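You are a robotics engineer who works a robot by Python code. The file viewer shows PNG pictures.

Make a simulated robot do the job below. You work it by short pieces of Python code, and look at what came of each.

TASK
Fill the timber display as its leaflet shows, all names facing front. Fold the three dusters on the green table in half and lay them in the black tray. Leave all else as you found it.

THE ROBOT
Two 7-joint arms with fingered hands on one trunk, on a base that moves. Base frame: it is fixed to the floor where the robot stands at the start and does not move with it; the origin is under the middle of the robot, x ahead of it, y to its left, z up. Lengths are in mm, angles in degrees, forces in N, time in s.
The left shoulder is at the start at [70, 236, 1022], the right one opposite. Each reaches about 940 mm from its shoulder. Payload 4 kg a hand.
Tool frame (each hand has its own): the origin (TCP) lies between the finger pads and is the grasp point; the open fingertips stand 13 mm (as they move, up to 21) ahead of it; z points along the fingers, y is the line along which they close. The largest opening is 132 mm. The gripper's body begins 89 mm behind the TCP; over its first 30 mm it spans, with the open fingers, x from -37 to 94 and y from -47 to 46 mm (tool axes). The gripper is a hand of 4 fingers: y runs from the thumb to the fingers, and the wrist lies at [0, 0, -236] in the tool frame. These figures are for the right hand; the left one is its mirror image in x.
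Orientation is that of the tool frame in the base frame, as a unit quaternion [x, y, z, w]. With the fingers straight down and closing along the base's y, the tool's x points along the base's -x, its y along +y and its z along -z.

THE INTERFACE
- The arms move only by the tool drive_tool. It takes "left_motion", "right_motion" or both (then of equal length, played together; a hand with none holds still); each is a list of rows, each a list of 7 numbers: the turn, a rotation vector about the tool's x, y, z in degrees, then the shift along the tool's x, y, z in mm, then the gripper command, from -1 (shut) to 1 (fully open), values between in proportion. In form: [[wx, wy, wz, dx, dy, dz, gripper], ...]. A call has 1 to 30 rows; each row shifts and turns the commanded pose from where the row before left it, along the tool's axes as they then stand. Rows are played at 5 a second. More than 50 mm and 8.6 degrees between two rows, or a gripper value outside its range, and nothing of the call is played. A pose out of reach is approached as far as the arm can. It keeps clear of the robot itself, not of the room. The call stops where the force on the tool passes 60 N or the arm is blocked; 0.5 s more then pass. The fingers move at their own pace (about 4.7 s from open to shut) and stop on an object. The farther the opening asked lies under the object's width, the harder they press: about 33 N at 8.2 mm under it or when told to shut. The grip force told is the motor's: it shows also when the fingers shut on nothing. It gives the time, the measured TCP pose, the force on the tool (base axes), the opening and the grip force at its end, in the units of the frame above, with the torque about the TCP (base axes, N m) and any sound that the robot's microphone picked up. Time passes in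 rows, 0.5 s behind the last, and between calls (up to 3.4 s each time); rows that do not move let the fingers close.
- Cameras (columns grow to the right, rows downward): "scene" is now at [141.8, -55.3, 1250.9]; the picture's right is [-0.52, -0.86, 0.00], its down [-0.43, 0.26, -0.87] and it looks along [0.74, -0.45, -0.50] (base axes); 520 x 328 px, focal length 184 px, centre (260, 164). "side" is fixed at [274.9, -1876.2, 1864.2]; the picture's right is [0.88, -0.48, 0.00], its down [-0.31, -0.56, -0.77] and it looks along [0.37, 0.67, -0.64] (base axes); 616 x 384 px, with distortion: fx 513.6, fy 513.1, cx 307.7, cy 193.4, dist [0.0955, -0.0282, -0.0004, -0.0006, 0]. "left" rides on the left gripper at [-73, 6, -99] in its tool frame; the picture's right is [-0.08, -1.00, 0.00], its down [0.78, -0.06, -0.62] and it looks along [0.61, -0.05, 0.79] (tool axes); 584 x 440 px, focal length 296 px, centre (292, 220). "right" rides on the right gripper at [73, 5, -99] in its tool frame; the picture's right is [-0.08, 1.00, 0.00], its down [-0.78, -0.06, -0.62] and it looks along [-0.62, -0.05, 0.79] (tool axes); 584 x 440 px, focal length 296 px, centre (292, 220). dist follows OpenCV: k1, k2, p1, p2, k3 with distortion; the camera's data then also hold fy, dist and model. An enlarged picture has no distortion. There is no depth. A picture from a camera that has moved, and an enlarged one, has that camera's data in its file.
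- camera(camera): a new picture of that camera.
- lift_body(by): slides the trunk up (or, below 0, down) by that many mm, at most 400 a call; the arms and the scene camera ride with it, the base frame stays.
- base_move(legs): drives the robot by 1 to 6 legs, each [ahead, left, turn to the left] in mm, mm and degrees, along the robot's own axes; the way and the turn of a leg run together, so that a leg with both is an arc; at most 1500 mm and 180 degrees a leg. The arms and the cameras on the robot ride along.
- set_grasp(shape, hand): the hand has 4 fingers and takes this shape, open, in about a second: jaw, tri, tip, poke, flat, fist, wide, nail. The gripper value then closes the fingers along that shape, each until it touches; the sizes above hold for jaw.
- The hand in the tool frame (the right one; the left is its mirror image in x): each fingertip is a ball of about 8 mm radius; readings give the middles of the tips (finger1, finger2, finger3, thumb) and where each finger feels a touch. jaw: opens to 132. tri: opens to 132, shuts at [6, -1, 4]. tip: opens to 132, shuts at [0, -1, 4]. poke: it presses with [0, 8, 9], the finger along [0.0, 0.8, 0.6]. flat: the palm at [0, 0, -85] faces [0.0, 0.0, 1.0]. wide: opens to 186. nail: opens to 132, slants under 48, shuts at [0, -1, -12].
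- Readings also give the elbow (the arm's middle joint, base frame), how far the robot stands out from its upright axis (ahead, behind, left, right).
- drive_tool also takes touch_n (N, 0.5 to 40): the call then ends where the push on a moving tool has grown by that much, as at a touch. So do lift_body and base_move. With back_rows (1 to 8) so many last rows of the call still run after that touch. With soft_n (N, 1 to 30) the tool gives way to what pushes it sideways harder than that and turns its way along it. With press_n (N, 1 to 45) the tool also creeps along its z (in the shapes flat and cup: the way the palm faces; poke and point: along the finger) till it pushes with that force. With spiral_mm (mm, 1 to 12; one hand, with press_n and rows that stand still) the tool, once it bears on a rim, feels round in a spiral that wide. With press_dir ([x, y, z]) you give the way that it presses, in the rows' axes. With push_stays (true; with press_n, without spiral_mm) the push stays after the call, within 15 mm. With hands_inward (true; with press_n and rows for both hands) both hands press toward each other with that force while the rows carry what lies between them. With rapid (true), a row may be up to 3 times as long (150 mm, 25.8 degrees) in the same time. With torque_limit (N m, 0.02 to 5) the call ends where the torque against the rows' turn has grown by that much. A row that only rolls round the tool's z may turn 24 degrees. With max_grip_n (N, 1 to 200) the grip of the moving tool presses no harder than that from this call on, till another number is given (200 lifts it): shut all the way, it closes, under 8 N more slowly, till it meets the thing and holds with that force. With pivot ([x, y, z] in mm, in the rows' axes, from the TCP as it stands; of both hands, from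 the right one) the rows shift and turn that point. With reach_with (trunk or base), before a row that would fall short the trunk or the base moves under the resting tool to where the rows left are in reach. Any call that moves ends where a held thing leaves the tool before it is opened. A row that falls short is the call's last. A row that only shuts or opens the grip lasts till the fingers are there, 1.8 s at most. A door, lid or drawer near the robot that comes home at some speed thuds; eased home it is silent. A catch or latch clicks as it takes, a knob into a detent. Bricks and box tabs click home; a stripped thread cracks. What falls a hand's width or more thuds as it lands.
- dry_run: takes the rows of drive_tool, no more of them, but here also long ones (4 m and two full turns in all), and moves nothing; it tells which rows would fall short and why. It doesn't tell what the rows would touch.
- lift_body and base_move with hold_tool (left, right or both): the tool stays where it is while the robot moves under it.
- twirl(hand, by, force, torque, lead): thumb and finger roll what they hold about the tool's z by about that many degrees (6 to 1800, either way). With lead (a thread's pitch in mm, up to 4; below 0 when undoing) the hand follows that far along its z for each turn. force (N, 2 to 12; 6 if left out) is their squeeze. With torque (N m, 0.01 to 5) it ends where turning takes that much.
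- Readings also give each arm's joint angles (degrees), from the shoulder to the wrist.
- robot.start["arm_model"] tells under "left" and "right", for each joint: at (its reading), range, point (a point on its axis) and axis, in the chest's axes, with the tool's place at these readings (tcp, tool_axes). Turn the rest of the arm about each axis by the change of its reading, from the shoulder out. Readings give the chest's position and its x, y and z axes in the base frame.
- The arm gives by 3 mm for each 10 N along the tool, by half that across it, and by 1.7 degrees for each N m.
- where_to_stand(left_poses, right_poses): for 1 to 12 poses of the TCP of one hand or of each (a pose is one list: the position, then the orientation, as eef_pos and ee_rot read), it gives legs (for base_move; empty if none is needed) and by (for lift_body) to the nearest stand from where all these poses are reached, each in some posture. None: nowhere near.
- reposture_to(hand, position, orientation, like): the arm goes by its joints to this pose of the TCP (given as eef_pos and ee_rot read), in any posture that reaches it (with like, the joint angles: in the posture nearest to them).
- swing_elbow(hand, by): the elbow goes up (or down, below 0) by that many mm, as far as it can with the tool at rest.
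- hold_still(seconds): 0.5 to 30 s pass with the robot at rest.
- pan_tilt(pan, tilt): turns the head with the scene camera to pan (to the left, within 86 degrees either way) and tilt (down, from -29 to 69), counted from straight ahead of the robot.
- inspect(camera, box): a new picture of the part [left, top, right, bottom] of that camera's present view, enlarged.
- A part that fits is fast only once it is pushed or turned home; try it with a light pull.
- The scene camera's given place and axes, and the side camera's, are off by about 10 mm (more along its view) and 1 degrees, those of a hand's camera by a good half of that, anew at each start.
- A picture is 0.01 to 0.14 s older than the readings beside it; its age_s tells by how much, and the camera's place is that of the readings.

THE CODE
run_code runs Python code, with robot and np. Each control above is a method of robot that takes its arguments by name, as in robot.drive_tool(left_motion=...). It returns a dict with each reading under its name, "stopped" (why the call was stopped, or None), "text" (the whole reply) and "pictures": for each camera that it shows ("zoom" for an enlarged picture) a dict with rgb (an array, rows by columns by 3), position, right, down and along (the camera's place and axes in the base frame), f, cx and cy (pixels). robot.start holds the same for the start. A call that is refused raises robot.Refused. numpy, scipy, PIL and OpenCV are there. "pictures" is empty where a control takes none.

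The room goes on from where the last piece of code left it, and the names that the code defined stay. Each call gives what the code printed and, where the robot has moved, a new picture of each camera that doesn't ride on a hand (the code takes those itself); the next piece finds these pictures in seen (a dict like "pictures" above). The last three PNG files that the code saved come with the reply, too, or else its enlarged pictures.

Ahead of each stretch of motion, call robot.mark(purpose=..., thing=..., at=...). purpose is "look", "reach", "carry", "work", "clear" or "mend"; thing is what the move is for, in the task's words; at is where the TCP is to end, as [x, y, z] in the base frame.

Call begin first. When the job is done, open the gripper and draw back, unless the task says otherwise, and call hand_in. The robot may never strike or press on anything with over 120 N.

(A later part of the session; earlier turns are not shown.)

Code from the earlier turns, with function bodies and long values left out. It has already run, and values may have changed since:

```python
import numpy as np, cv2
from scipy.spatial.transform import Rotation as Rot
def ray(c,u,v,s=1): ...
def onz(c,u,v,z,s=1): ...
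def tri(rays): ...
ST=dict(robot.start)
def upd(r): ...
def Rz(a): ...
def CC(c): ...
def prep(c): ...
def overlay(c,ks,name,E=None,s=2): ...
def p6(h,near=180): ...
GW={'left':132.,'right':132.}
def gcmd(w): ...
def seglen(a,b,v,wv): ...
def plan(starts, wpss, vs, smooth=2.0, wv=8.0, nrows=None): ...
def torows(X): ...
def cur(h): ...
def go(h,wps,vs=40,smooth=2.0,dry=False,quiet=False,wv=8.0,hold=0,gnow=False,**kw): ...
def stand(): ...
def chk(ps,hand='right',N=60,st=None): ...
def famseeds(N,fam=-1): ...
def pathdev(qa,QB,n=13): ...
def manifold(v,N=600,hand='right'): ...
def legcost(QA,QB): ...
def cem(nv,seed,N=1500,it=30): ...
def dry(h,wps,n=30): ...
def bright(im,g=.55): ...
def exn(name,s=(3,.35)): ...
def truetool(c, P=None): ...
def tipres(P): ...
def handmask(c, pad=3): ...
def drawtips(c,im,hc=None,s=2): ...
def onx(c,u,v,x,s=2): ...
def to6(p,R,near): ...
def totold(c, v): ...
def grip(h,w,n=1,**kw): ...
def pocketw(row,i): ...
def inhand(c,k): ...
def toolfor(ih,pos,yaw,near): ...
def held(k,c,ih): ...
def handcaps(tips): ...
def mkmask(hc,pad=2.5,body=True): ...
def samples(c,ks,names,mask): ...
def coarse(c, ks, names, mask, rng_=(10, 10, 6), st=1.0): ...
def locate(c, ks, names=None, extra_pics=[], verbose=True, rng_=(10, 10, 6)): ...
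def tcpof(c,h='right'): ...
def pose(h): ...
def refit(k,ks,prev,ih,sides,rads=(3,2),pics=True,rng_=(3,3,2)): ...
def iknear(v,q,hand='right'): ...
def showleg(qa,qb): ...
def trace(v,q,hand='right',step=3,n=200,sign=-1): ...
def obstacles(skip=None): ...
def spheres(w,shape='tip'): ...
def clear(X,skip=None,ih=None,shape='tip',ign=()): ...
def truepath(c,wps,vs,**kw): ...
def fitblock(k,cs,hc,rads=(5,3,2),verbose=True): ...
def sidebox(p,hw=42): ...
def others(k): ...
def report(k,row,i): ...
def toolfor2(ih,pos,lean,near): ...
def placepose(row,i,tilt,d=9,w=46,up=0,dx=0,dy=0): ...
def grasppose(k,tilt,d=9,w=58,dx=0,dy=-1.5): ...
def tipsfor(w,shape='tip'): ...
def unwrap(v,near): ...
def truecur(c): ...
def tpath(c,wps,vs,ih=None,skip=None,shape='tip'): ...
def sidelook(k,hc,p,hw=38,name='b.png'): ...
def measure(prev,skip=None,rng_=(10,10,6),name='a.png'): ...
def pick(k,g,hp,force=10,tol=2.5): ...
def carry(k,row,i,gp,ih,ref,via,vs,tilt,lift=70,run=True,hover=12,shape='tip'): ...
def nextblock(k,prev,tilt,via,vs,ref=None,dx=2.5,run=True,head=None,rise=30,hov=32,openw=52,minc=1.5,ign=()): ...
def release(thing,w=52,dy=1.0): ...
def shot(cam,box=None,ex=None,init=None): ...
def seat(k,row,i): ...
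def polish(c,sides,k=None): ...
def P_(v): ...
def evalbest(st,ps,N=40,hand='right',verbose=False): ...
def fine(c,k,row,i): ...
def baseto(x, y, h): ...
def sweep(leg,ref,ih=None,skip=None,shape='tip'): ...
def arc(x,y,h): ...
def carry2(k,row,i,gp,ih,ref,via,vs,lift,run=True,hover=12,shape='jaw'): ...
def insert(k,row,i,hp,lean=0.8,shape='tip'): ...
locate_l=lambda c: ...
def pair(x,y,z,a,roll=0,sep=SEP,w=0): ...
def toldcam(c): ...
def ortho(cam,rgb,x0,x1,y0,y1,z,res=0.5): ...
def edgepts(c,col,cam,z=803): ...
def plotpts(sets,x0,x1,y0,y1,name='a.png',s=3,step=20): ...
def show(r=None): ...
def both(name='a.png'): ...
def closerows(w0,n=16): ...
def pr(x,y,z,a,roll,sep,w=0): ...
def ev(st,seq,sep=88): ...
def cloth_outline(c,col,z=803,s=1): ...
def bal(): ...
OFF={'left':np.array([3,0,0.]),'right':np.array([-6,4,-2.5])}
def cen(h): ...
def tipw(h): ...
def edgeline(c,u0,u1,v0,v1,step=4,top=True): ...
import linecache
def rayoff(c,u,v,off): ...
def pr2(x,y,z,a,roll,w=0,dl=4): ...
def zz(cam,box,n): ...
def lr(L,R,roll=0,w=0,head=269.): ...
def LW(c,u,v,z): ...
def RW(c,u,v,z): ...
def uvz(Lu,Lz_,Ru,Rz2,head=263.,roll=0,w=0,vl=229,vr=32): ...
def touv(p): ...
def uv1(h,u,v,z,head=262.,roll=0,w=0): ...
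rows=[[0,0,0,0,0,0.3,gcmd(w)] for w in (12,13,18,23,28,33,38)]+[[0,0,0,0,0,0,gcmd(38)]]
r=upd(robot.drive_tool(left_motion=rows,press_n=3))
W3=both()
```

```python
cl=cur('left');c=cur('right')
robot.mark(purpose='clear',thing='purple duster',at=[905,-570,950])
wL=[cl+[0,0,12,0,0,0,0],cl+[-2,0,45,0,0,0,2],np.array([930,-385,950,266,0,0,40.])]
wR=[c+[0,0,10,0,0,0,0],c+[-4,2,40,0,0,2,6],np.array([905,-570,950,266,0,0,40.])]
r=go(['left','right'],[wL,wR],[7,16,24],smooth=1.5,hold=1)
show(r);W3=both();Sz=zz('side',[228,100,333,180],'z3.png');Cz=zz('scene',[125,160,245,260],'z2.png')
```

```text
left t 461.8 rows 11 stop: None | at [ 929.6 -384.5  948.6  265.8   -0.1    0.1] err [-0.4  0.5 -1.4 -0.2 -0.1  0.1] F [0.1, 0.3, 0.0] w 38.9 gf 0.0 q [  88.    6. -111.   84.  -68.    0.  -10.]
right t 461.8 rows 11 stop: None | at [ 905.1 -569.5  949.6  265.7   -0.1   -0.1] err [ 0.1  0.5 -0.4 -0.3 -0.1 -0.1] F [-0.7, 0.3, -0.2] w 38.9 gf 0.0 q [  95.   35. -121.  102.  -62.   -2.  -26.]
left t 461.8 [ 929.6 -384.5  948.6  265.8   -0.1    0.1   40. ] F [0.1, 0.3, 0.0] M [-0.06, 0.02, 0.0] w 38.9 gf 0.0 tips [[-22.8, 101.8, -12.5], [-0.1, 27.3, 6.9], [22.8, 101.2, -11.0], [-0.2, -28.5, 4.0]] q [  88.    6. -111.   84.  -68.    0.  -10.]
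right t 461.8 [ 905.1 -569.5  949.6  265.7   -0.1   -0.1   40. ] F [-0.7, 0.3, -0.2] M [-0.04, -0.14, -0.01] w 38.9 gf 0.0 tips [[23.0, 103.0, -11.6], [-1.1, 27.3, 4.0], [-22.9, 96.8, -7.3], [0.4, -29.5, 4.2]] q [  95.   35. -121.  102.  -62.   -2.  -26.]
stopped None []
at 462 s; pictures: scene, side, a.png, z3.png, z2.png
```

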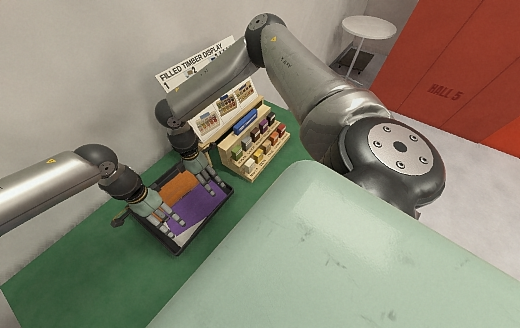

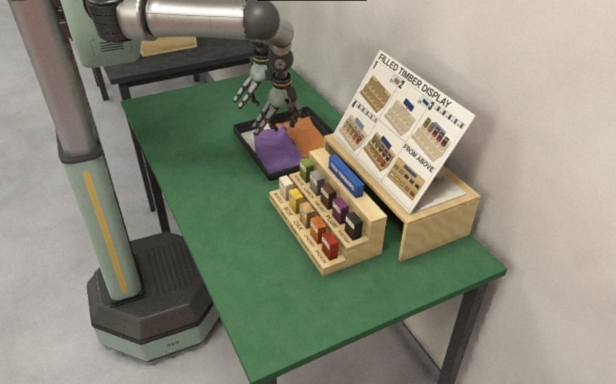

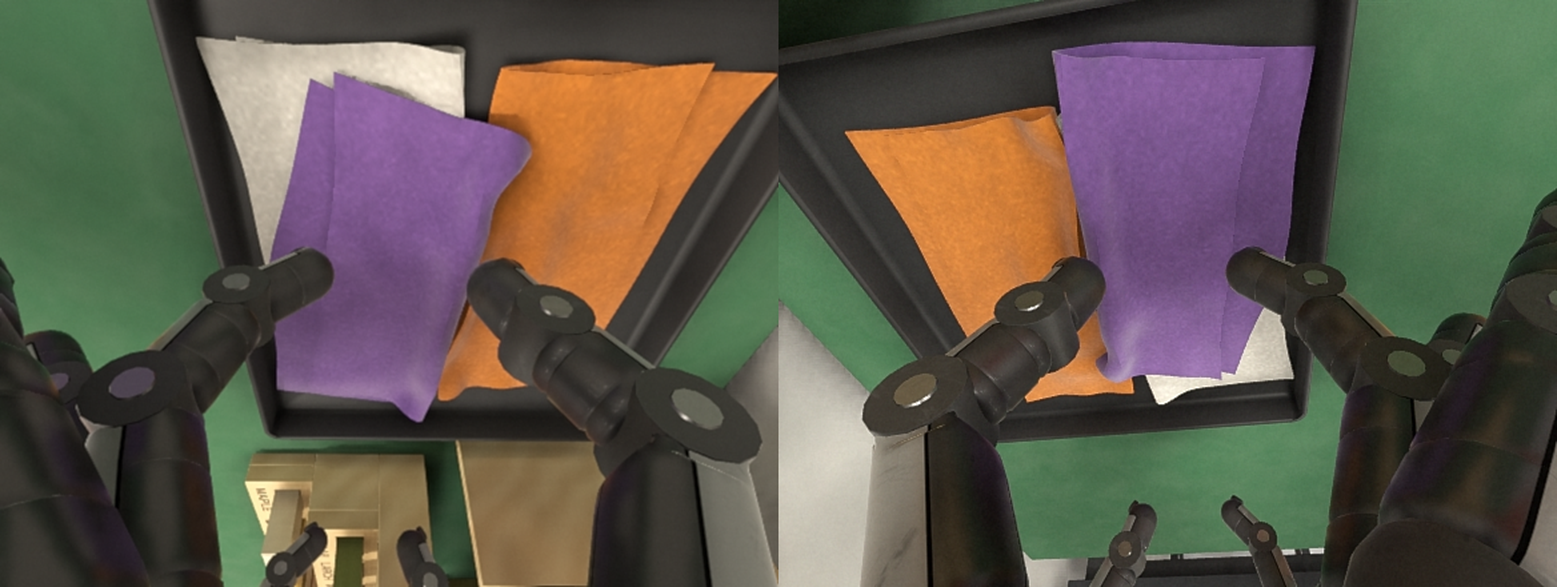

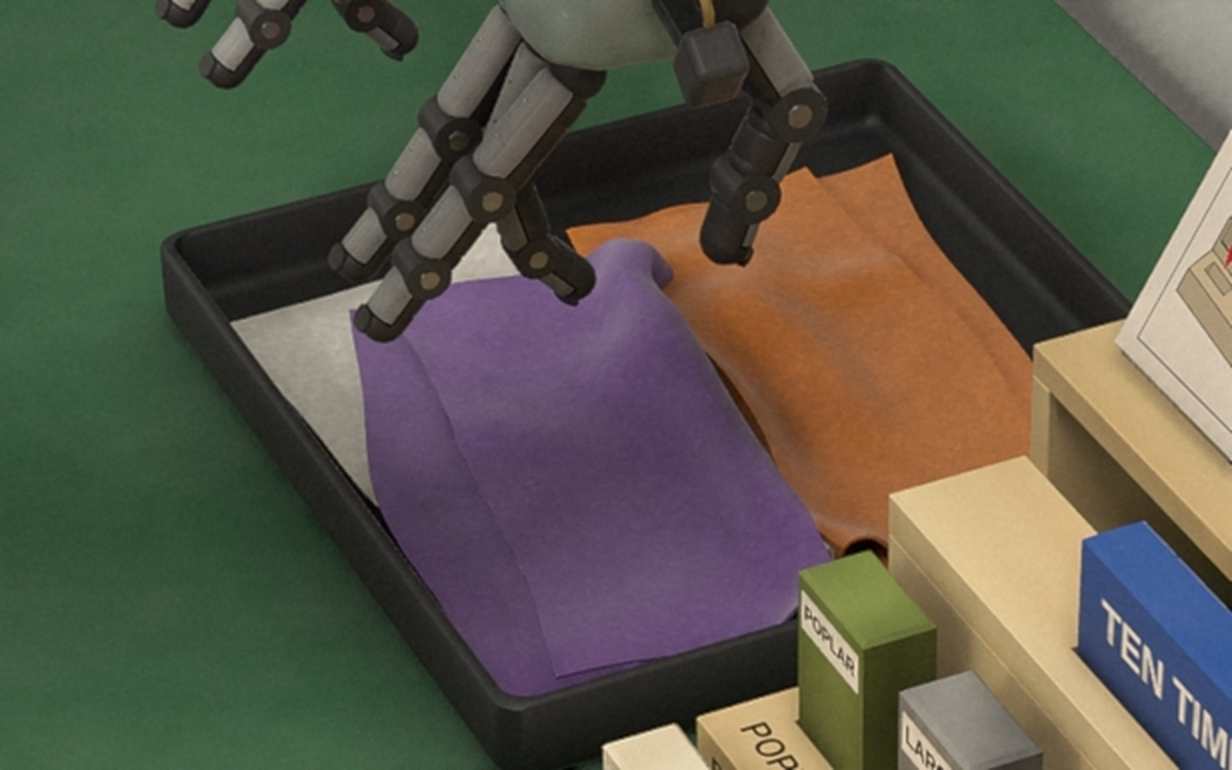

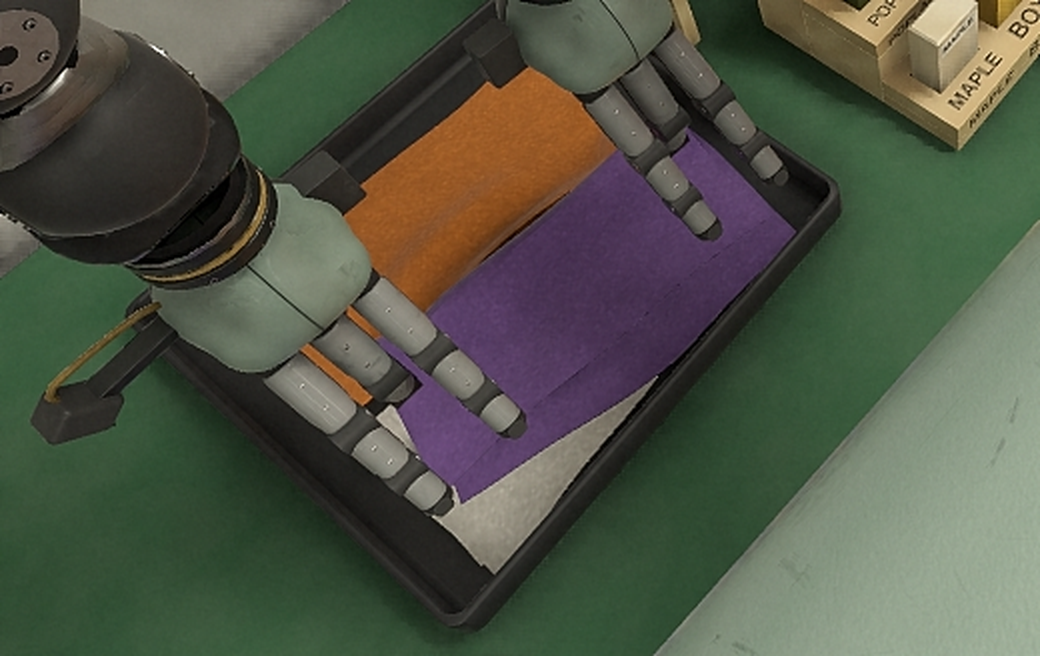

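```python
def d(p,q):return np.round(p[:2]),np.round(q[:2]),round(float(np.linalg.norm(p[:2]-q[:2])),1)
print('purple L',d(LW(W3[0],311,78,810),LW(W3[0],335,72,812)))
print('purple R',d(RW(W3[1],1315,46,808),RW(W3[1],1264,58,809)))
print('purple mid',d(RW(W3[1],1290,230,809),RW(W3[1],1236,228,811)),d(LW(W3[0],278,235,810),LW(W3[0],327,245,812)))
print('purple fold',LW(W3[0],530,148,822),LW(W3[0],487,220,822),RW(W3[1],1053,50,812))
print('orange L',d(LW(W3[0],714,63,809),LW(W3[0],778,72,807)),'fold',LW(W3[0],500,68,812))
print('white L',d(LW(W3[0],197,37,809),LW(W3[0],237,37,807)),'fold',LW(W3[0],464,48,812))
Lz=zz('left',[130,10,584,260],'z1.png');Rz_=zz('right',[30,15,430,240],'z2.png')
```

```text
purple L (array([ 886., -352.]), array([ 899., -349.]), 13.3)
purple R (array([ 827., -610.]), array([ 854., -609.]), 26.8)
purple mid (array([ 836., -502.]), array([ 873., -510.]), 38.2) (array([ 853., -445.]), array([ 885., -452.]), 32.8)
purple fold [1004.  -384.6  822. ] [ 987.  -428.3  822. ] [ 962.8 -629.7  812. ]
orange L (array([1095., -345.]), array([1132., -350.]), 37.8) fold [ 983.3 -347.4  812. ]
white L (array([ 831., -335.]), array([ 850., -335.]), 19.2) fold [ 963.8 -338.7  812. ]
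at 462 s; pictures: z1.png, z2.png
```

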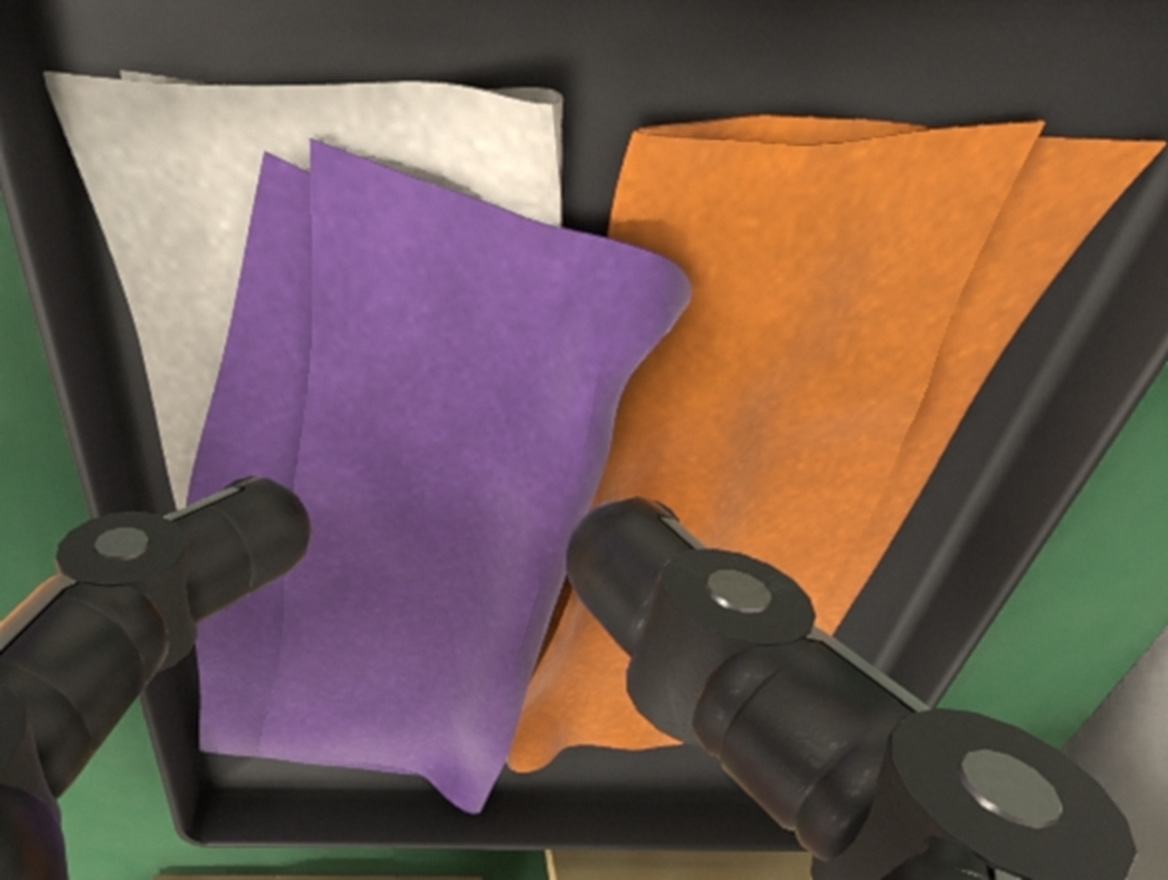

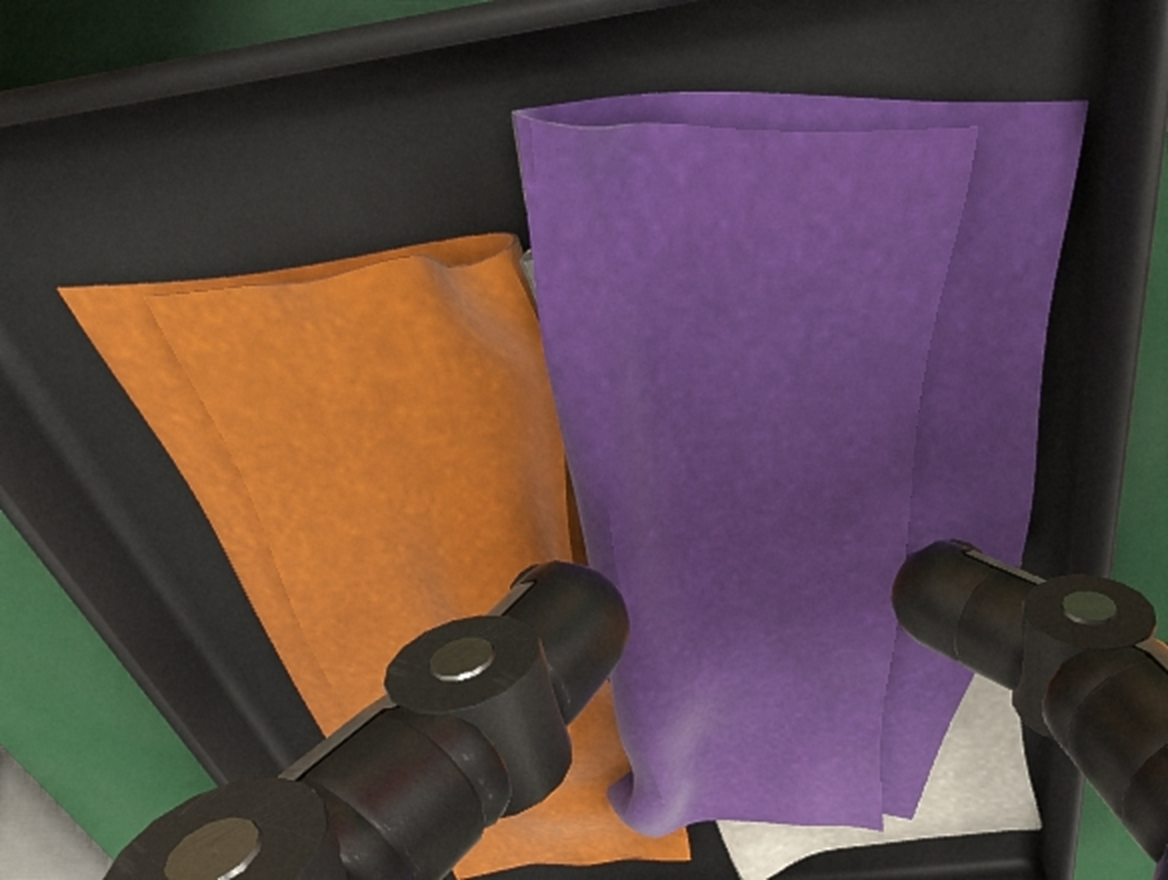

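```python
Lz=zz('left',[434,25,584,175],'z1.png');Sz=zz('side',[285,103,320,135],'z2.png')
Rz_=zz('right',[40,70,200,310],'z3.png')
print(ST['chest position'],ST['trunk travel left (down, up)'] if 'trunk travel left (down, up)' in ST else '')
```

```text
[432.0, -323.1, 1389.6] [-869.0, 71.0]
at 462 s; pictures: z1.png, z2.png, z3.png
```

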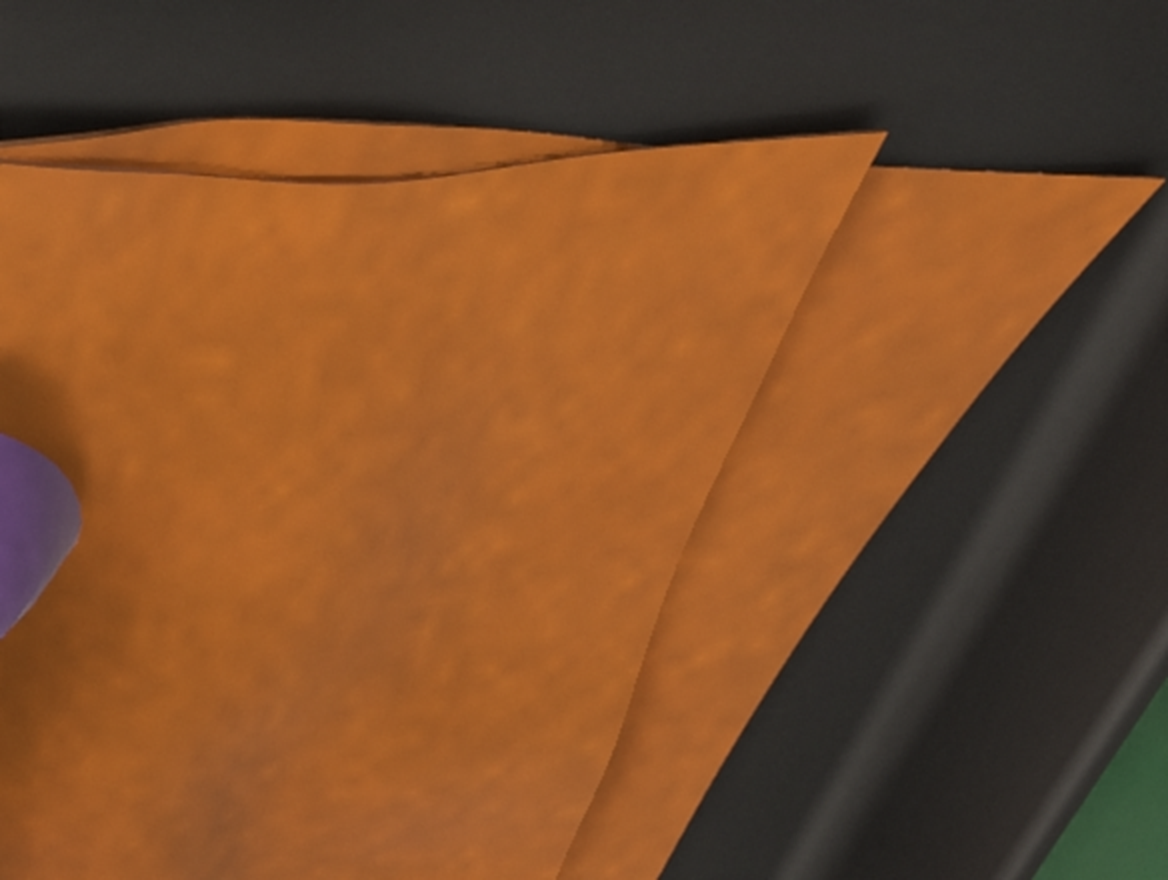

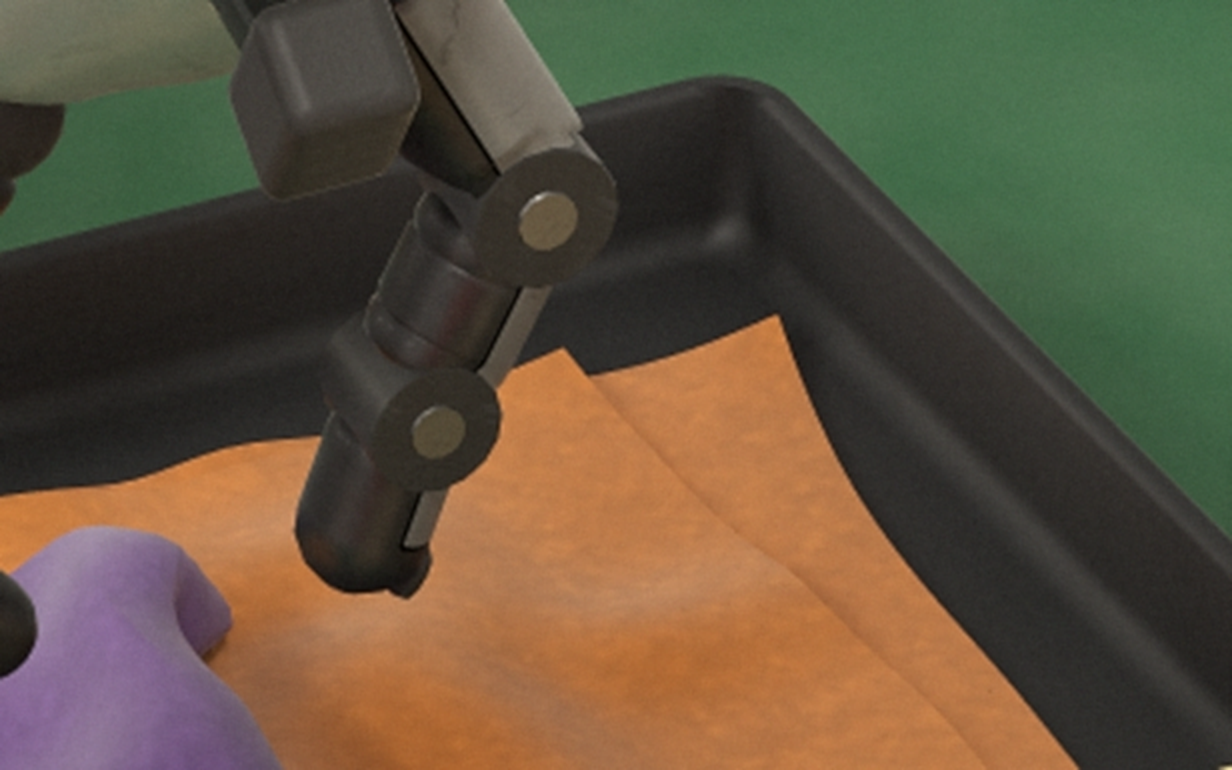

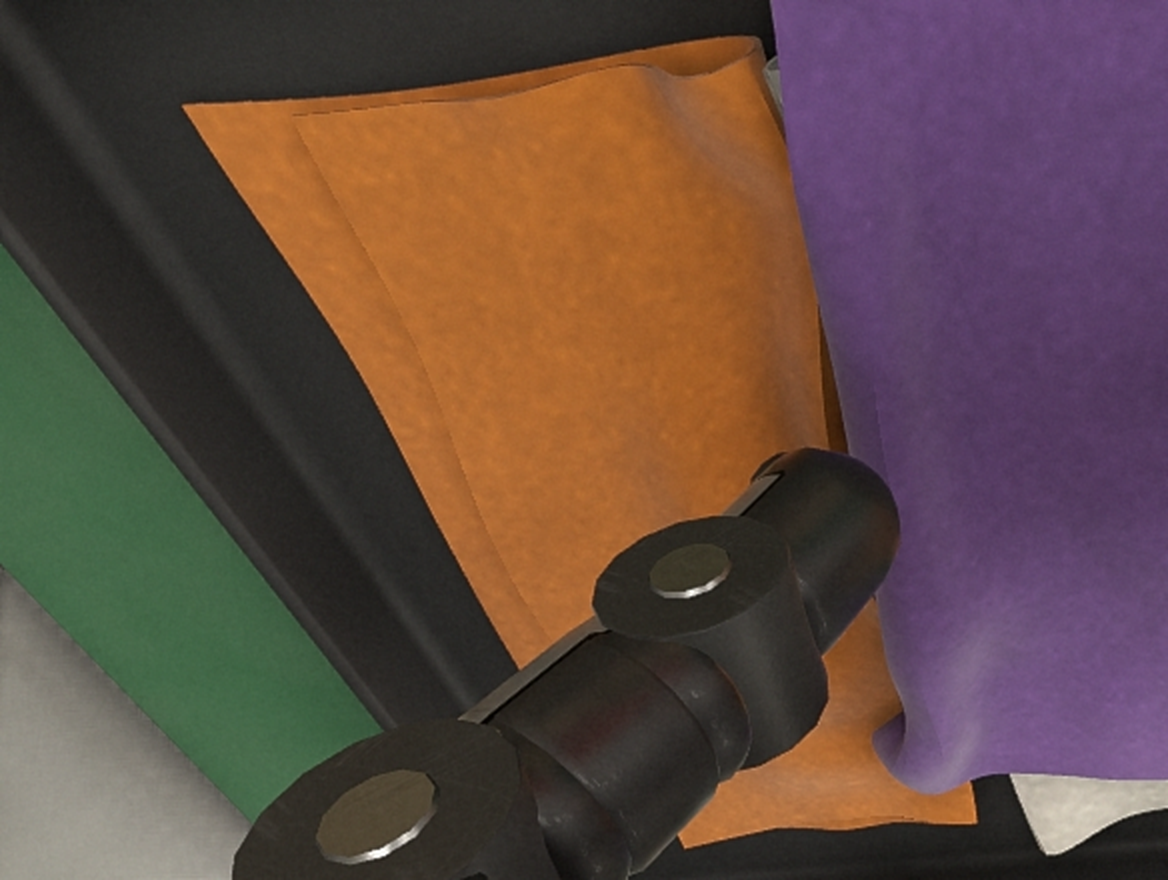

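```python
cL,cS,cR=toldcam(Lz),CC(Sz),toldcam(Rz_)
def Lr(u,v):o,d_=ray(cL,u,v,2);return o-OFF['left'],d_
p1,e=tri([Lr(887,132),ray(cS,565,349,2)]);print('top',p1,e)
p2,e=tri([Lr(1166,180),ray(cS,779,316,2)]);print('bot',p2,e,np.linalg.norm(p1-p2))
print('side only',onz(cS,565,349,808,2),onz(cS,779,316,806,2))
print('top edge',[np.round(onz(cL,u,v,808,2)[:2]-OFF['left'][:2]) for u,v in[(887,132),(835,230),(780,340),(720,470),(670,590),(630,700),(600,785),(560,875)]])
print('bot edge',[np.round(onz(cL,u,v,806.5,2)[:2]-OFF['left'][:2]) for u,v in[(1166,180),(1080,275),(990,375),(900,495),(820,610),(740,735),(660,875)]])
print('fillet',[np.round(onz(cL,u,v,807,2)[:2]-OFF['left'][:2]) for u,v in[(1150,260),(1000,500),(800,870)]])
print('rim hl',[np.round(onz(cL,u,v,830,2)[:2]-OFF['left'][:2]) for u,v in[(1165,645),(1015,875)]],'outer',[np.round(onz(cL,u,v,830,2)[:2]-OFF['left'][:2]) for u,v in[(1165,680),(1035,875)]])
print('R',onz(cR,183,104,804,2)-OFF['right'],onz(cR,294,115,805.5,2)-OFF['right'])
print('mid',onz(cR,400,440,804,2)-OFF['right'],onz(cR,455,440,805.5,2)-OFF['right'])
print(handcaps(tipsfor(18,'tip'))[9:],handcaps(tipsfor(18,'tip'))[3:6])
```

```text
top [1094.8 -345.3  810.2] [0.6, 0.6]
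bot [1131.8 -350.4  808.7] [0.5, 0.5] 37.431990528367876
side only [1097.3 -341.5  808. ] [1134.6 -346.   806. ]
top edge [array([1096., -346.]), array([1095., -356.]), array([1094., -368.]), array([1093., -384.]), array([1093., -400.]), array([1095., -416.]), array([1096., -429.]), array([1096., -444.])]
bot edge [array([1133., -351.]), array([1129., -361.]), array([1124., -373.]), array([1120., -388.]), array([1117., -404.]), array([1114., -422.]), array([1112., -445.])]
fillet [array([1136., -359.]), array([1133., -388.]), array([1133., -444.])]
rim hl [array([1144., -399.]), array([1143., -432.])] outer [array([1147., -404.]), array([1146., -432.])]
R [1101.3 -608.   806.5] [1077.6 -602.5  808. ]
mid [1100.  -520.6  806.5] [1084.3 -519.2  808. ]
[(array([  0. , -18. ,   3.2]), array([  0. , -28. , -17.1]), 8.5), (array([  0. , -28. , -17.1]), array([  0. , -47.9, -44.4]), 10.5), (array([  0. , -47.9, -44.4]), array([  0., -26., -92.]), 12)] [(array([ 0. , 15. ,  4.5]), array([  0. ,  33.1, -11. ]), 8.5), (array([  0. ,  33.1, -11. ]), array([  0. ,  45.3, -42.6]), 10.5), (array([  0. ,  45.3, -42.6]), array([  0.,  26., -92.]), 12)]
at 462 s; pictures: none, as the robot has not moved
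```

```python
st=stand();print(st)
T={'now':cur('left'),'mid':np.array([1040,-365,900,266,0,0,16]),'a':np.array([1103,-360,860,266,0,0,16]),'b':np.array([1103,-360,820,266,0,0,16]),'c':np.array([1112,-360,820,266,0,0,0])}
for cz in (1390,1300,1250,1200,1150):
    print(cz,evalbest((st[0],st[1],st[2],cz),{k_:P_(v) for k_,v in T.items()},hand='left').round(),evalbest((st[0],st[1],st[2],cz),{'r':P_(cur('right')),'p':P_(np.array([760,-560,1000,266,0,0,40]))},hand='right').round())
print(ST['left_elbow'],ST['right_elbow'])
def Pq(v):
    p,R=P_(v);return [float(x) for x in p]+[float(x) for x in Rot.from_matrix(R).as_quat()]
print(robot.where_to_stand(left_poses=[Pq(T['b']),Pq(T['c']),Pq(T['a'])])['text'])
```

```text
(np.float64(432.0), np.float64(-323.1), np.float64(-5.8656588474096285), np.float64(1389.6))
1390 [23. 19. -1. -1. -1.] [24. 10.]
1300 [25. 22.  6.  1. -1.] [20.  4.]
1250 [25. 20. 12.  9.  0.] [19.  2.]
1200 [25. 21. 13. 12.  9.] [18.  3.]
1150 [24. 20. 14. 14. 11.] [17.  5.]
[867.2, -124.9, 1368.0] [753.8, -768.1, 1401.1]
legs: [[75.0, -75.0, 0.0]]
by: -200.0
at 462 s; pictures: scene, side
```

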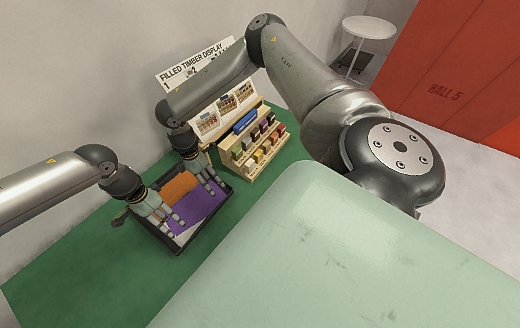

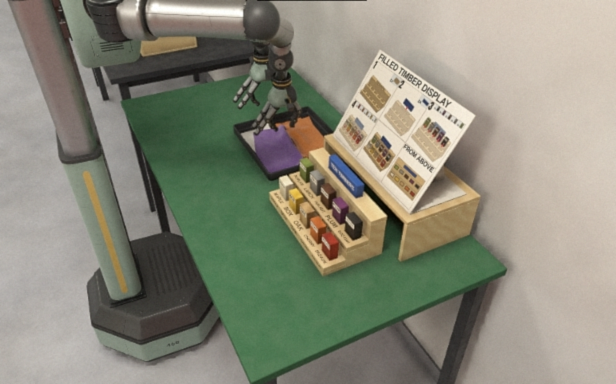

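```python
for dx,cz in ((0,1170),(75,1390),(75,1330),(75,1300),(100,1390),(100,1330),(120,1390),(140,1390)):
    s_=(st[0]+dx*0.995,st[1]-dx*0.1,st[2],cz)
    print(dx,cz,evalbest(s_,{k_:P_(v) for k_,v in T.items()},hand='left').round(),evalbest(s_,{'r':P_(cur('right')),'p':P_(np.array([850,-600,950,266,0,0,40]))},hand='right').round())
s_=(st[0]+100*0.995,st[1]-10,st[2],1330);evalbest(s_,{k_:P_(v) for k_,v in T.items()},hand='left',verbose=True)
S0=shot('side');c0=CC(S0)
# column front edge at table height
for u,v in[(97,150),(60,155),(140,290),(105,300)]:
    o,d_=ray(c0,u,v);p=o+d_*(-300-o[1])/d_[1];print((u,v),p.round())
hist=[(k_,l) for k_ in sorted([q for q in linecache.cache if q.startswith('code')],key=lambda s:int(s[4:])) for l in linecache.cache[k_][2] if 'base_move' in l and 'hist' not in l]
for h_ in hist:print(h_)
```

```text
0 1170 [24. 21. 14. 13. 10.] [18. 14.]
75 1390 [25. 25. 21. 17. 14.] [22. 18.]
75 1330 [25. 24. 23. 22. 21.] [21. 12.]
75 1300 [26. 24. 23. 23. 22.] [20. 10.]
100 1390 [25. 25. 24. 22. 21.] [22. 14.]
100 1330 [26. 25. 24. 25. 24.] [17.  8.]
120 1390 [25. 25. 25. 24. 24.] [20. 11.]
140 1390 [25. 25. 25. 26. 26.] [16.  8.]
now [ 106.    4. -120.  110.  -57.    5.   16.] 27
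mid [  96.    7. -121.   88.  -60.    7.   -7.] 24
a [  89.    3. -122.   68.  -60.   10.  -20.] 24
b [  81.    3. -117.   61.  -62.    5.  -27.] 22
c [  82.    1. -121.   59.  -60.    9.  -26.] 24
(97, 150) [ 354. -300.  869.]
(60, 155) [ 246. -300.  884.]
(140, 290) [ 354. -300.  151.]
(105, 300) [ 217. -300.  169.]
('code13', "r=upd(robot.base_move(legs=[[392,-493,0]]));print(r['text'])\n")
('code68', "r=upd(robot.base_move(legs=[[-75,92,0]]));print(r['stopped'],ST['robot x, y, heading'],stand(),cur('right'))\n")
('code78', "r=upd(robot.base_move(legs=[leg]));print(r['stopped'],ST['robot x, y, heading'],stand(),cur('right'))\n")
('code98', "r=upd(robot.base_move(legs=[leg],hold_tool='right'));print(r['stopped'],ST['time_s'],ST['robot x, y, heading'],stand(),cur('right'),ST['right_joint angles'])\n")
('code140', "r=upd(robot.base_move(legs=[leg]));HEAD['left']-=2.6;HEAD['right']-=2.6\n")
('code159', "leg=arc(425,-320,-6);r=upd(robot.base_move(legs=[leg]));HEAD['left']-=3;HEAD['right']-=3\n")
at 462 s; pictures: none, as the robot has not moved
```

```python
bx,by,bh=ST['robot x, y, heading'];off=np.array([st[0]-bx,st[1]-by,0])
for dh,cz in ((-10,1390),(-15,1390),(-20,1390),(-25,1390),(-10,1300),(-15,1300),(-20,1300),(-15,1250)):
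    o=Rz(dh)@off;s_=(bx+o[0],by+o[1],st[2]+dh,cz)
    print(dh,cz,evalbest(s_,{k_:P_(v) for k_,v in T.items()},hand='left').round(),evalbest(s_,{'r':P_(cur('right')),'p':P_(np.array([850,-600,950,266,0,0,40]))},hand='right').round())
evalbest((st[0],st[1],st[2],1170),{k_:P_(v) for k_,v in T.items()},hand='left',verbose=True)
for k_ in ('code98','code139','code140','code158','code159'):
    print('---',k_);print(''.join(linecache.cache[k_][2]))
```

```text
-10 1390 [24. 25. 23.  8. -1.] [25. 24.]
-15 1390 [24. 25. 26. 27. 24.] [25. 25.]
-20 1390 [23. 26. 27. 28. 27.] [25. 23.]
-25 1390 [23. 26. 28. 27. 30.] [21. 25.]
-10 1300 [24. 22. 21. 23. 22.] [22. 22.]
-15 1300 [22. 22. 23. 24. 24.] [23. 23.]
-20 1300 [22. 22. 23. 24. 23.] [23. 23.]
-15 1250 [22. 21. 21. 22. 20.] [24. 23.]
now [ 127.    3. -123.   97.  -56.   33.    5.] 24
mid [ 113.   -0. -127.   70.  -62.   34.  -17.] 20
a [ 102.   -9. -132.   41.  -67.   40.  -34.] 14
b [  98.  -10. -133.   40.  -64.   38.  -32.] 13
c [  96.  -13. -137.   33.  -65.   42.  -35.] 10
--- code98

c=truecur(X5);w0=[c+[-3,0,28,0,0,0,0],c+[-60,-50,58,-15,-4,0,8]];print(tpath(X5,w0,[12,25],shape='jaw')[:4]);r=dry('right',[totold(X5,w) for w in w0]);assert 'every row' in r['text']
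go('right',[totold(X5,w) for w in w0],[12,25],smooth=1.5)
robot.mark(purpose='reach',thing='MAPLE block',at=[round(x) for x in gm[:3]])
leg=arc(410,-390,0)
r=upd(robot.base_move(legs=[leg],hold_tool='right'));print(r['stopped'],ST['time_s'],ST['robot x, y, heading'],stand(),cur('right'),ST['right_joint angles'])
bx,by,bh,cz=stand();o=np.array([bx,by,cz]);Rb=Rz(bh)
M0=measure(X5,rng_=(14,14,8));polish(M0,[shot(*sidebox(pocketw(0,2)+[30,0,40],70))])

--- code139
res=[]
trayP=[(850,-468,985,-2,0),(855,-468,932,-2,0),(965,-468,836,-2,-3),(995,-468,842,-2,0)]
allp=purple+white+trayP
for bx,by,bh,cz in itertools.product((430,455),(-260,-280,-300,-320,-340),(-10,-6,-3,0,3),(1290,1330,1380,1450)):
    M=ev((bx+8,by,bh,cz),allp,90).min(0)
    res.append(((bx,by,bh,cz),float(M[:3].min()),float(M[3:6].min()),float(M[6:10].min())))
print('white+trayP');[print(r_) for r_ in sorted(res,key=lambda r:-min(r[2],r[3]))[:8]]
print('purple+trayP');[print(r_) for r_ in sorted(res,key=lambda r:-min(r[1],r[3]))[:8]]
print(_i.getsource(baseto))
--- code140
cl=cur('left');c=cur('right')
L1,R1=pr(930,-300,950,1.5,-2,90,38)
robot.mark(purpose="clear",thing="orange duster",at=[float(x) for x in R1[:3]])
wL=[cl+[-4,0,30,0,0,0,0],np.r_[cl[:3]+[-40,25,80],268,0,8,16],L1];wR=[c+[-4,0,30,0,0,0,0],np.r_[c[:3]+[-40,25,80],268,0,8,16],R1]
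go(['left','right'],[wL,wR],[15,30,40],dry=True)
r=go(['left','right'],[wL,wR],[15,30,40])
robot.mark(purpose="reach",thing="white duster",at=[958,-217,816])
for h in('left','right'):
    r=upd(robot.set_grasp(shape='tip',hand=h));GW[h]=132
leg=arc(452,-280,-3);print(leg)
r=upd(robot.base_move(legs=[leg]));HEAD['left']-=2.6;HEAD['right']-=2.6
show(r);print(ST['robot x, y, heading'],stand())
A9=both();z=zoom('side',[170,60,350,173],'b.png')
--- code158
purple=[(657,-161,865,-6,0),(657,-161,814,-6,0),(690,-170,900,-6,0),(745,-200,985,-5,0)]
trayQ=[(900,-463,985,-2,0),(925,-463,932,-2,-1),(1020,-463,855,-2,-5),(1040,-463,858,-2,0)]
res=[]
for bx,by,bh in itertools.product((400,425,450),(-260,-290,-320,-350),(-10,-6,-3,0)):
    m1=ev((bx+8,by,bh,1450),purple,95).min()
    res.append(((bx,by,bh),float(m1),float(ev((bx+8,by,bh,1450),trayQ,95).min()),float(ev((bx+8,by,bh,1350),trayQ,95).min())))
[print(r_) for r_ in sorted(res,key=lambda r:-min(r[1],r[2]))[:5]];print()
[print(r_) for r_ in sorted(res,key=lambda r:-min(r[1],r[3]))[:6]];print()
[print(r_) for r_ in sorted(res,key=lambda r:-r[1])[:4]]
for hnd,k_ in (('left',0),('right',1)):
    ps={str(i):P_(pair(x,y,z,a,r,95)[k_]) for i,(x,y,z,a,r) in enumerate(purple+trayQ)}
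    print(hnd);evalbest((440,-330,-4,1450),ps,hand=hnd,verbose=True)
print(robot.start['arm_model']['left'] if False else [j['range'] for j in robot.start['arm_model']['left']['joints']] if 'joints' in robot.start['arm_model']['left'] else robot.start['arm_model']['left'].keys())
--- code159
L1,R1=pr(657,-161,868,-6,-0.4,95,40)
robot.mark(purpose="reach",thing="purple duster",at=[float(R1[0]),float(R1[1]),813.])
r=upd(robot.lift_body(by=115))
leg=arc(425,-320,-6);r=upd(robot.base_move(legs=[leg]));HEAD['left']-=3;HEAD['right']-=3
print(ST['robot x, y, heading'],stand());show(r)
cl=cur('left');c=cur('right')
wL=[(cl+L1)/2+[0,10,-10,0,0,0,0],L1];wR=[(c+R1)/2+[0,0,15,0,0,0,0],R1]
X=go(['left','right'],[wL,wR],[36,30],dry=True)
at 462 s; pictures: none, as the robot has not moved
```

```python
robot.mark(purpose='mend',thing='orange duster',at=[1103,-360,821])
r=upd(robot.base_move(legs=[[0,0,-16]],hold_tool='both'));print(r['stopped'],ST['robot x, y, heading'],stand())
show(r)
wps=[np.array([1060,-365,900,266,0,0,15.]),np.array([1100,-360,852,266,0,-1,15.])]
go('left',wps,[30,16],dry=True)
r=go('left',wps,[30,16],smooth=2,hold=1,gnow=True)
show(r);W3=both();Lz=zz('left',[170,90,430,300],'z1.png');Sz=zz('side',[275,95,335,140],'z2.png')
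```

```text
None [425.8, -319.7, -21.7] (np.float64(432.0), np.float64(-322.7), np.float64(-21.708847725982935), np.float64(1389.6))
left t 464.8 [ 930.  -382.2  948.1  265.9   -0.3    0.2   40. ] F [0.3, 0.4, 0.0] M [-0.06, 0.04, 0.0] w 38.9 gf 0.0 tips [[-22.8, 101.8, -12.5], [-0.1, 27.3, 6.9], [22.8, 101.2, -11.0], [-0.2, -28.5, 4.0]] q [  89.   28. -112.  101.  -67.   -5.   -0.]
right t 464.8 [ 906.4 -566.8  949.9  266.     0.2   -0.2   40. ] F [-0.3, 0.2, 0.1] M [-0.03, -0.05, 0.0] w 38.9 gf 0.1 tips [[23.0, 103.0, -11.6], [-1.1, 27.3, 4.0], [-22.9, 96.8, -7.3], [0.4, -29.5, 4.2]] q [  93.   11. -118.   85.  -62.    5.  -34.]
stopped None []
11 rows; every row is in reach
left fingertips at the last pose, as now bent (base frame): [[1000.0, -330.0, 866.0], [1072.0, -359.0, 847.0], [998.0, -376.0, 865.0], [1129.0, -363.0, 848.0]]
left t 467.9 rows 12 stop: None | at [1099.7 -361.2  852.6  265.8    0.1   -0.8] err [-0.3 -1.2  0.6 -0.2  0.1  0.2] F [0.1, 0.3, 0.0] w 13.9 gf 0.1 q [  79.   15. -120.   47.  -58.   14.  -34.]
left t 467.9 [1099.7 -361.2  852.6  265.8    0.1   -0.8   15. ] F [0.1, 0.3, 0.0] M [-0.05, 0.01, 0.0] w 13.9 gf 0.1 tips [[-22.3, 101.5, -10.7], [0.3, 14.5, 4.8], [22.7, 99.9, -10.2], [-0.6, -17.0, 3.8]] q [  79.   15. -120.   47.  -58.   14.  -34.]
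right t 467.9 [ 906.4 -566.9  949.9  266.     0.2   -0.2   40. ] F [-0.2, 0.3, 0.2] M [-0.03, -0.04, 0.01] w 38.9 gf 0.0 tips [[23.0, 103.0, -11.6], [-1.1, 27.3, 4.0], [-22.9, 96.8, -7.3], [0.4, -29.5, 4.2]] q [  93.   12. -118.   85.  -62.    5.  -34.]
stopped None []
at 468 s; pictures: scene, side, a.png, z1.png, z2.png
```

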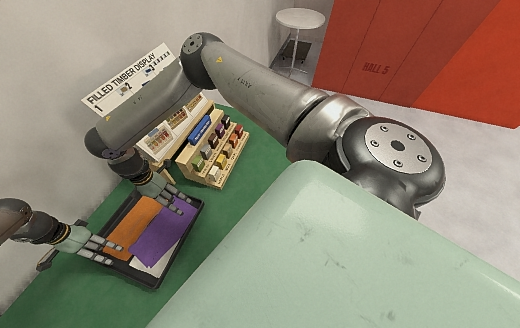

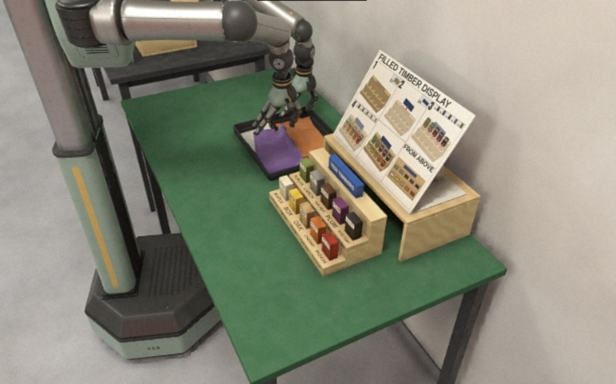

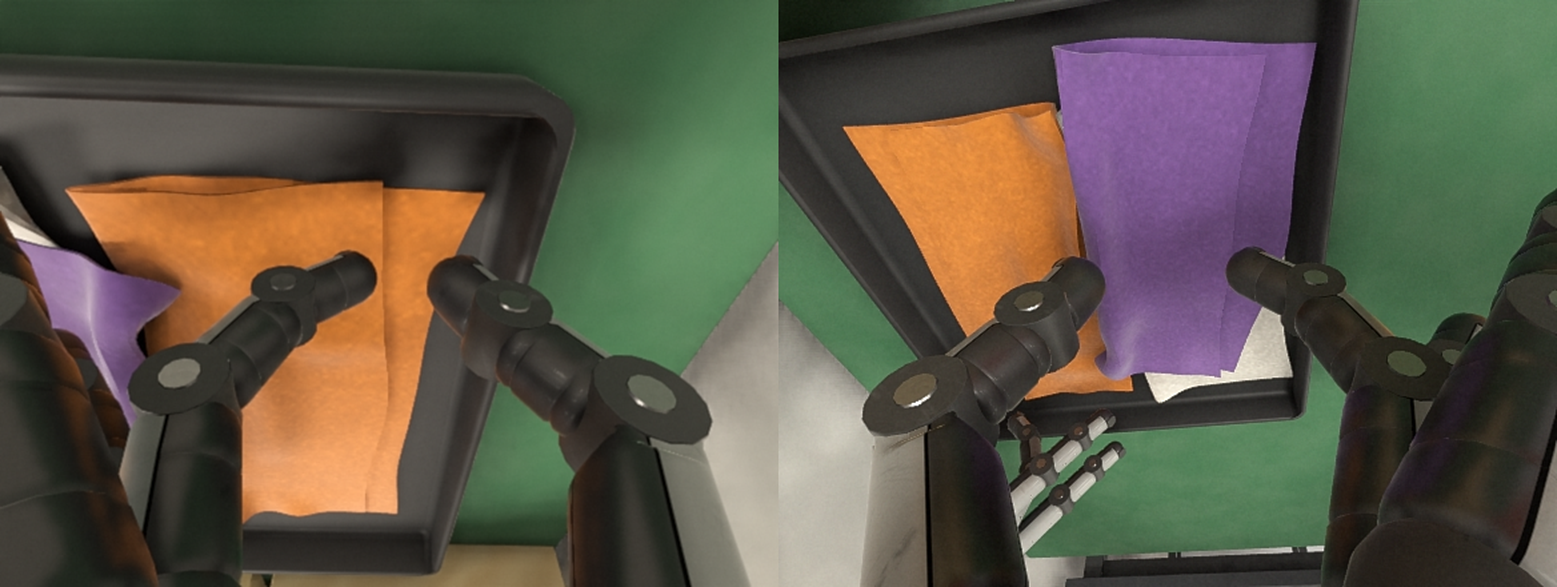

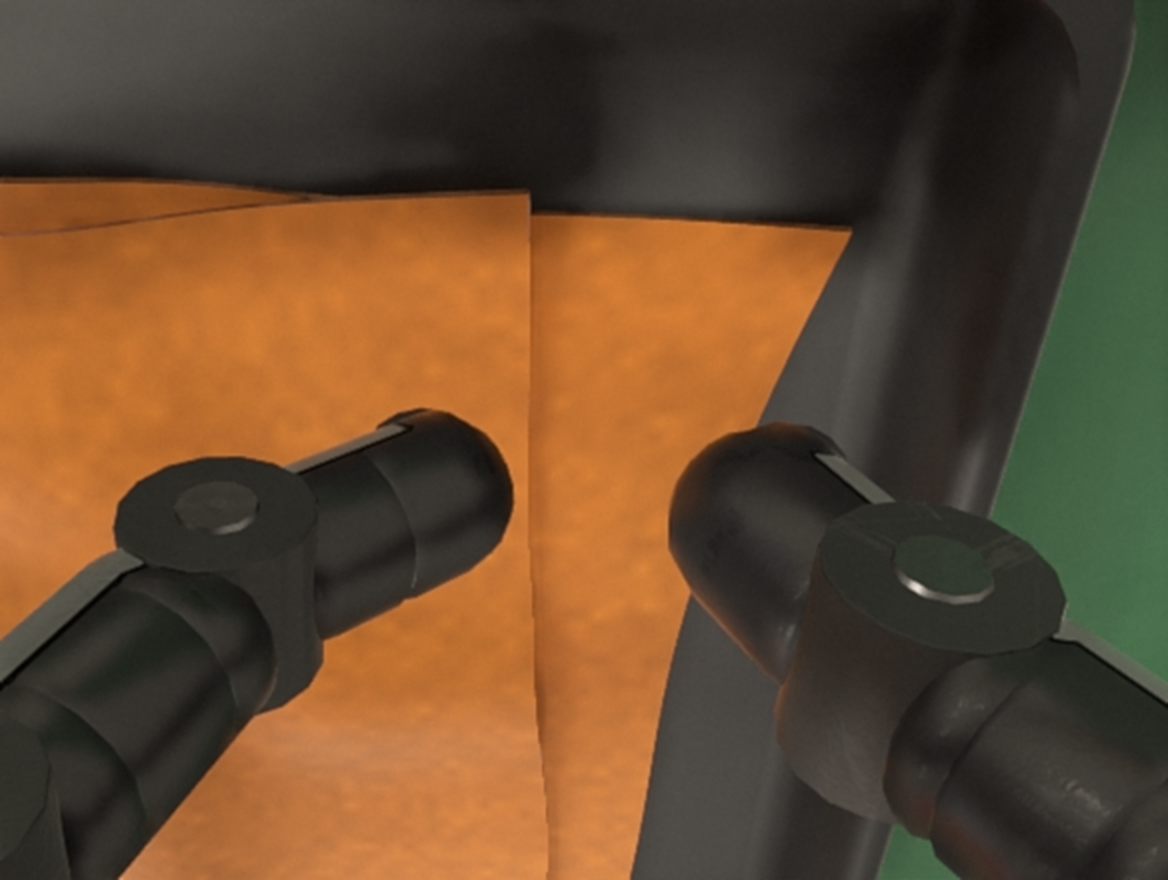

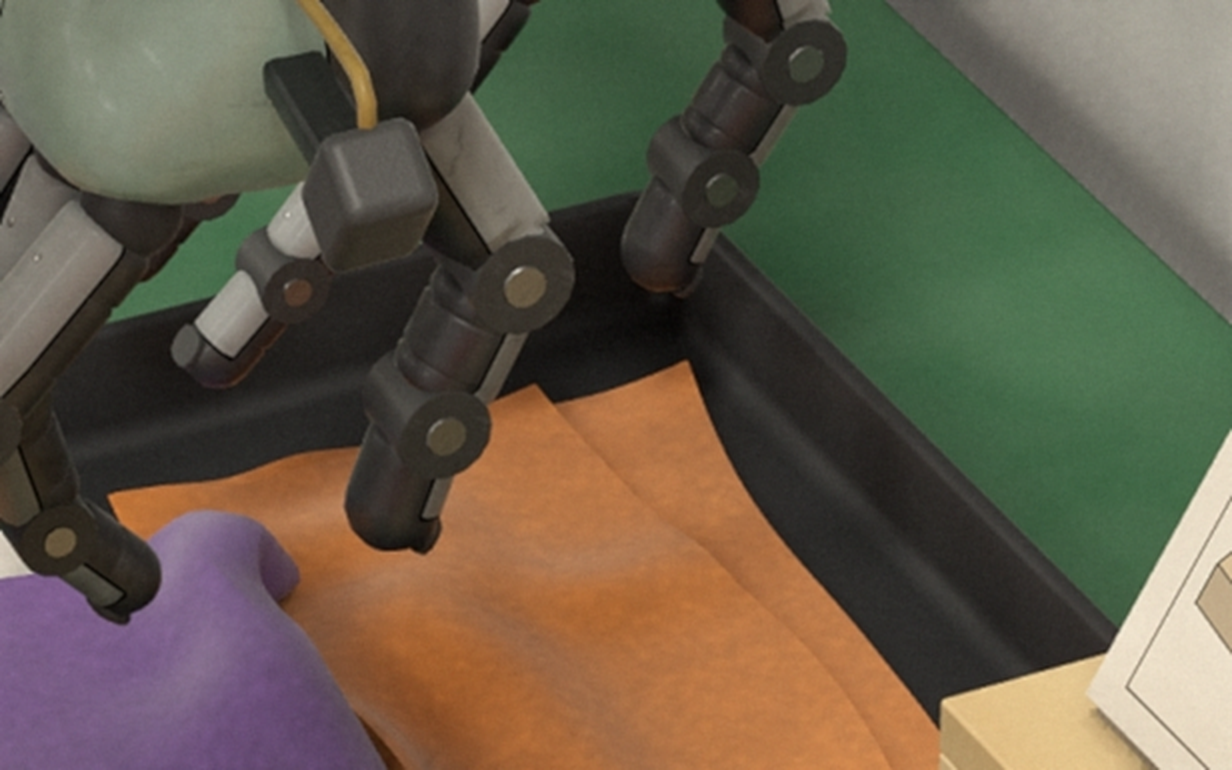

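```python
cL=toldcam(Lz)
print('top edge',[np.round(onz(cL,u,v,809,2)[:2],1) for u,v in[(529,191),(530,300),(530,400),(532,560)]])
print('bot edge',[np.round(onz(cL,u,v,807.5,2)[:2],1) for u,v in[(852,229),(812,310),(765,410),(690,600)]])
print('side',np.round(onz(cL,532,214,807.5,2),1))
print('rim inner',[np.round(onz(cL,u,v,829,2)[:2],1) for u,v in[(1075,90),(1010,330),(965,470)]],'outer',[np.round(onz(cL,u,v,829,2)[:2],1) for u,v in[(1125,80),(1045,340),(998,500)]])
print('fillet',[np.round(onz(cL,u,v,807,2)[:2],1) for u,v in[(885,250),(858,370)]])
print(tipw('left'))
```

```text
top edge [array([1095.8, -346.9]), array([1095.8, -360.6]), array([1095.7, -374.6]), array([1095.8, -400.6])]
bot edge [array([1133.8, -351.9]), array([1130.4, -362.4]), array([1126.2, -376.7]), array([1118.7, -409. ])]
side [1096.1 -350.3  807.5]
rim inner [array([1147.1, -329.1]), array([1146.7, -353.9]), array([1145.6, -371.5])] outer [array([1151.5, -328.1]), array([1150.7, -355. ]), array([1150.3, -375.7])]
fillet [array([1138.2, -354.7]), array([1137.5, -371. ])]
[[1085.6 -359.5  848. ]
 [1117.1 -360.9  848.6]]
at 468 s; pictures: none, as the robot has not moved
```

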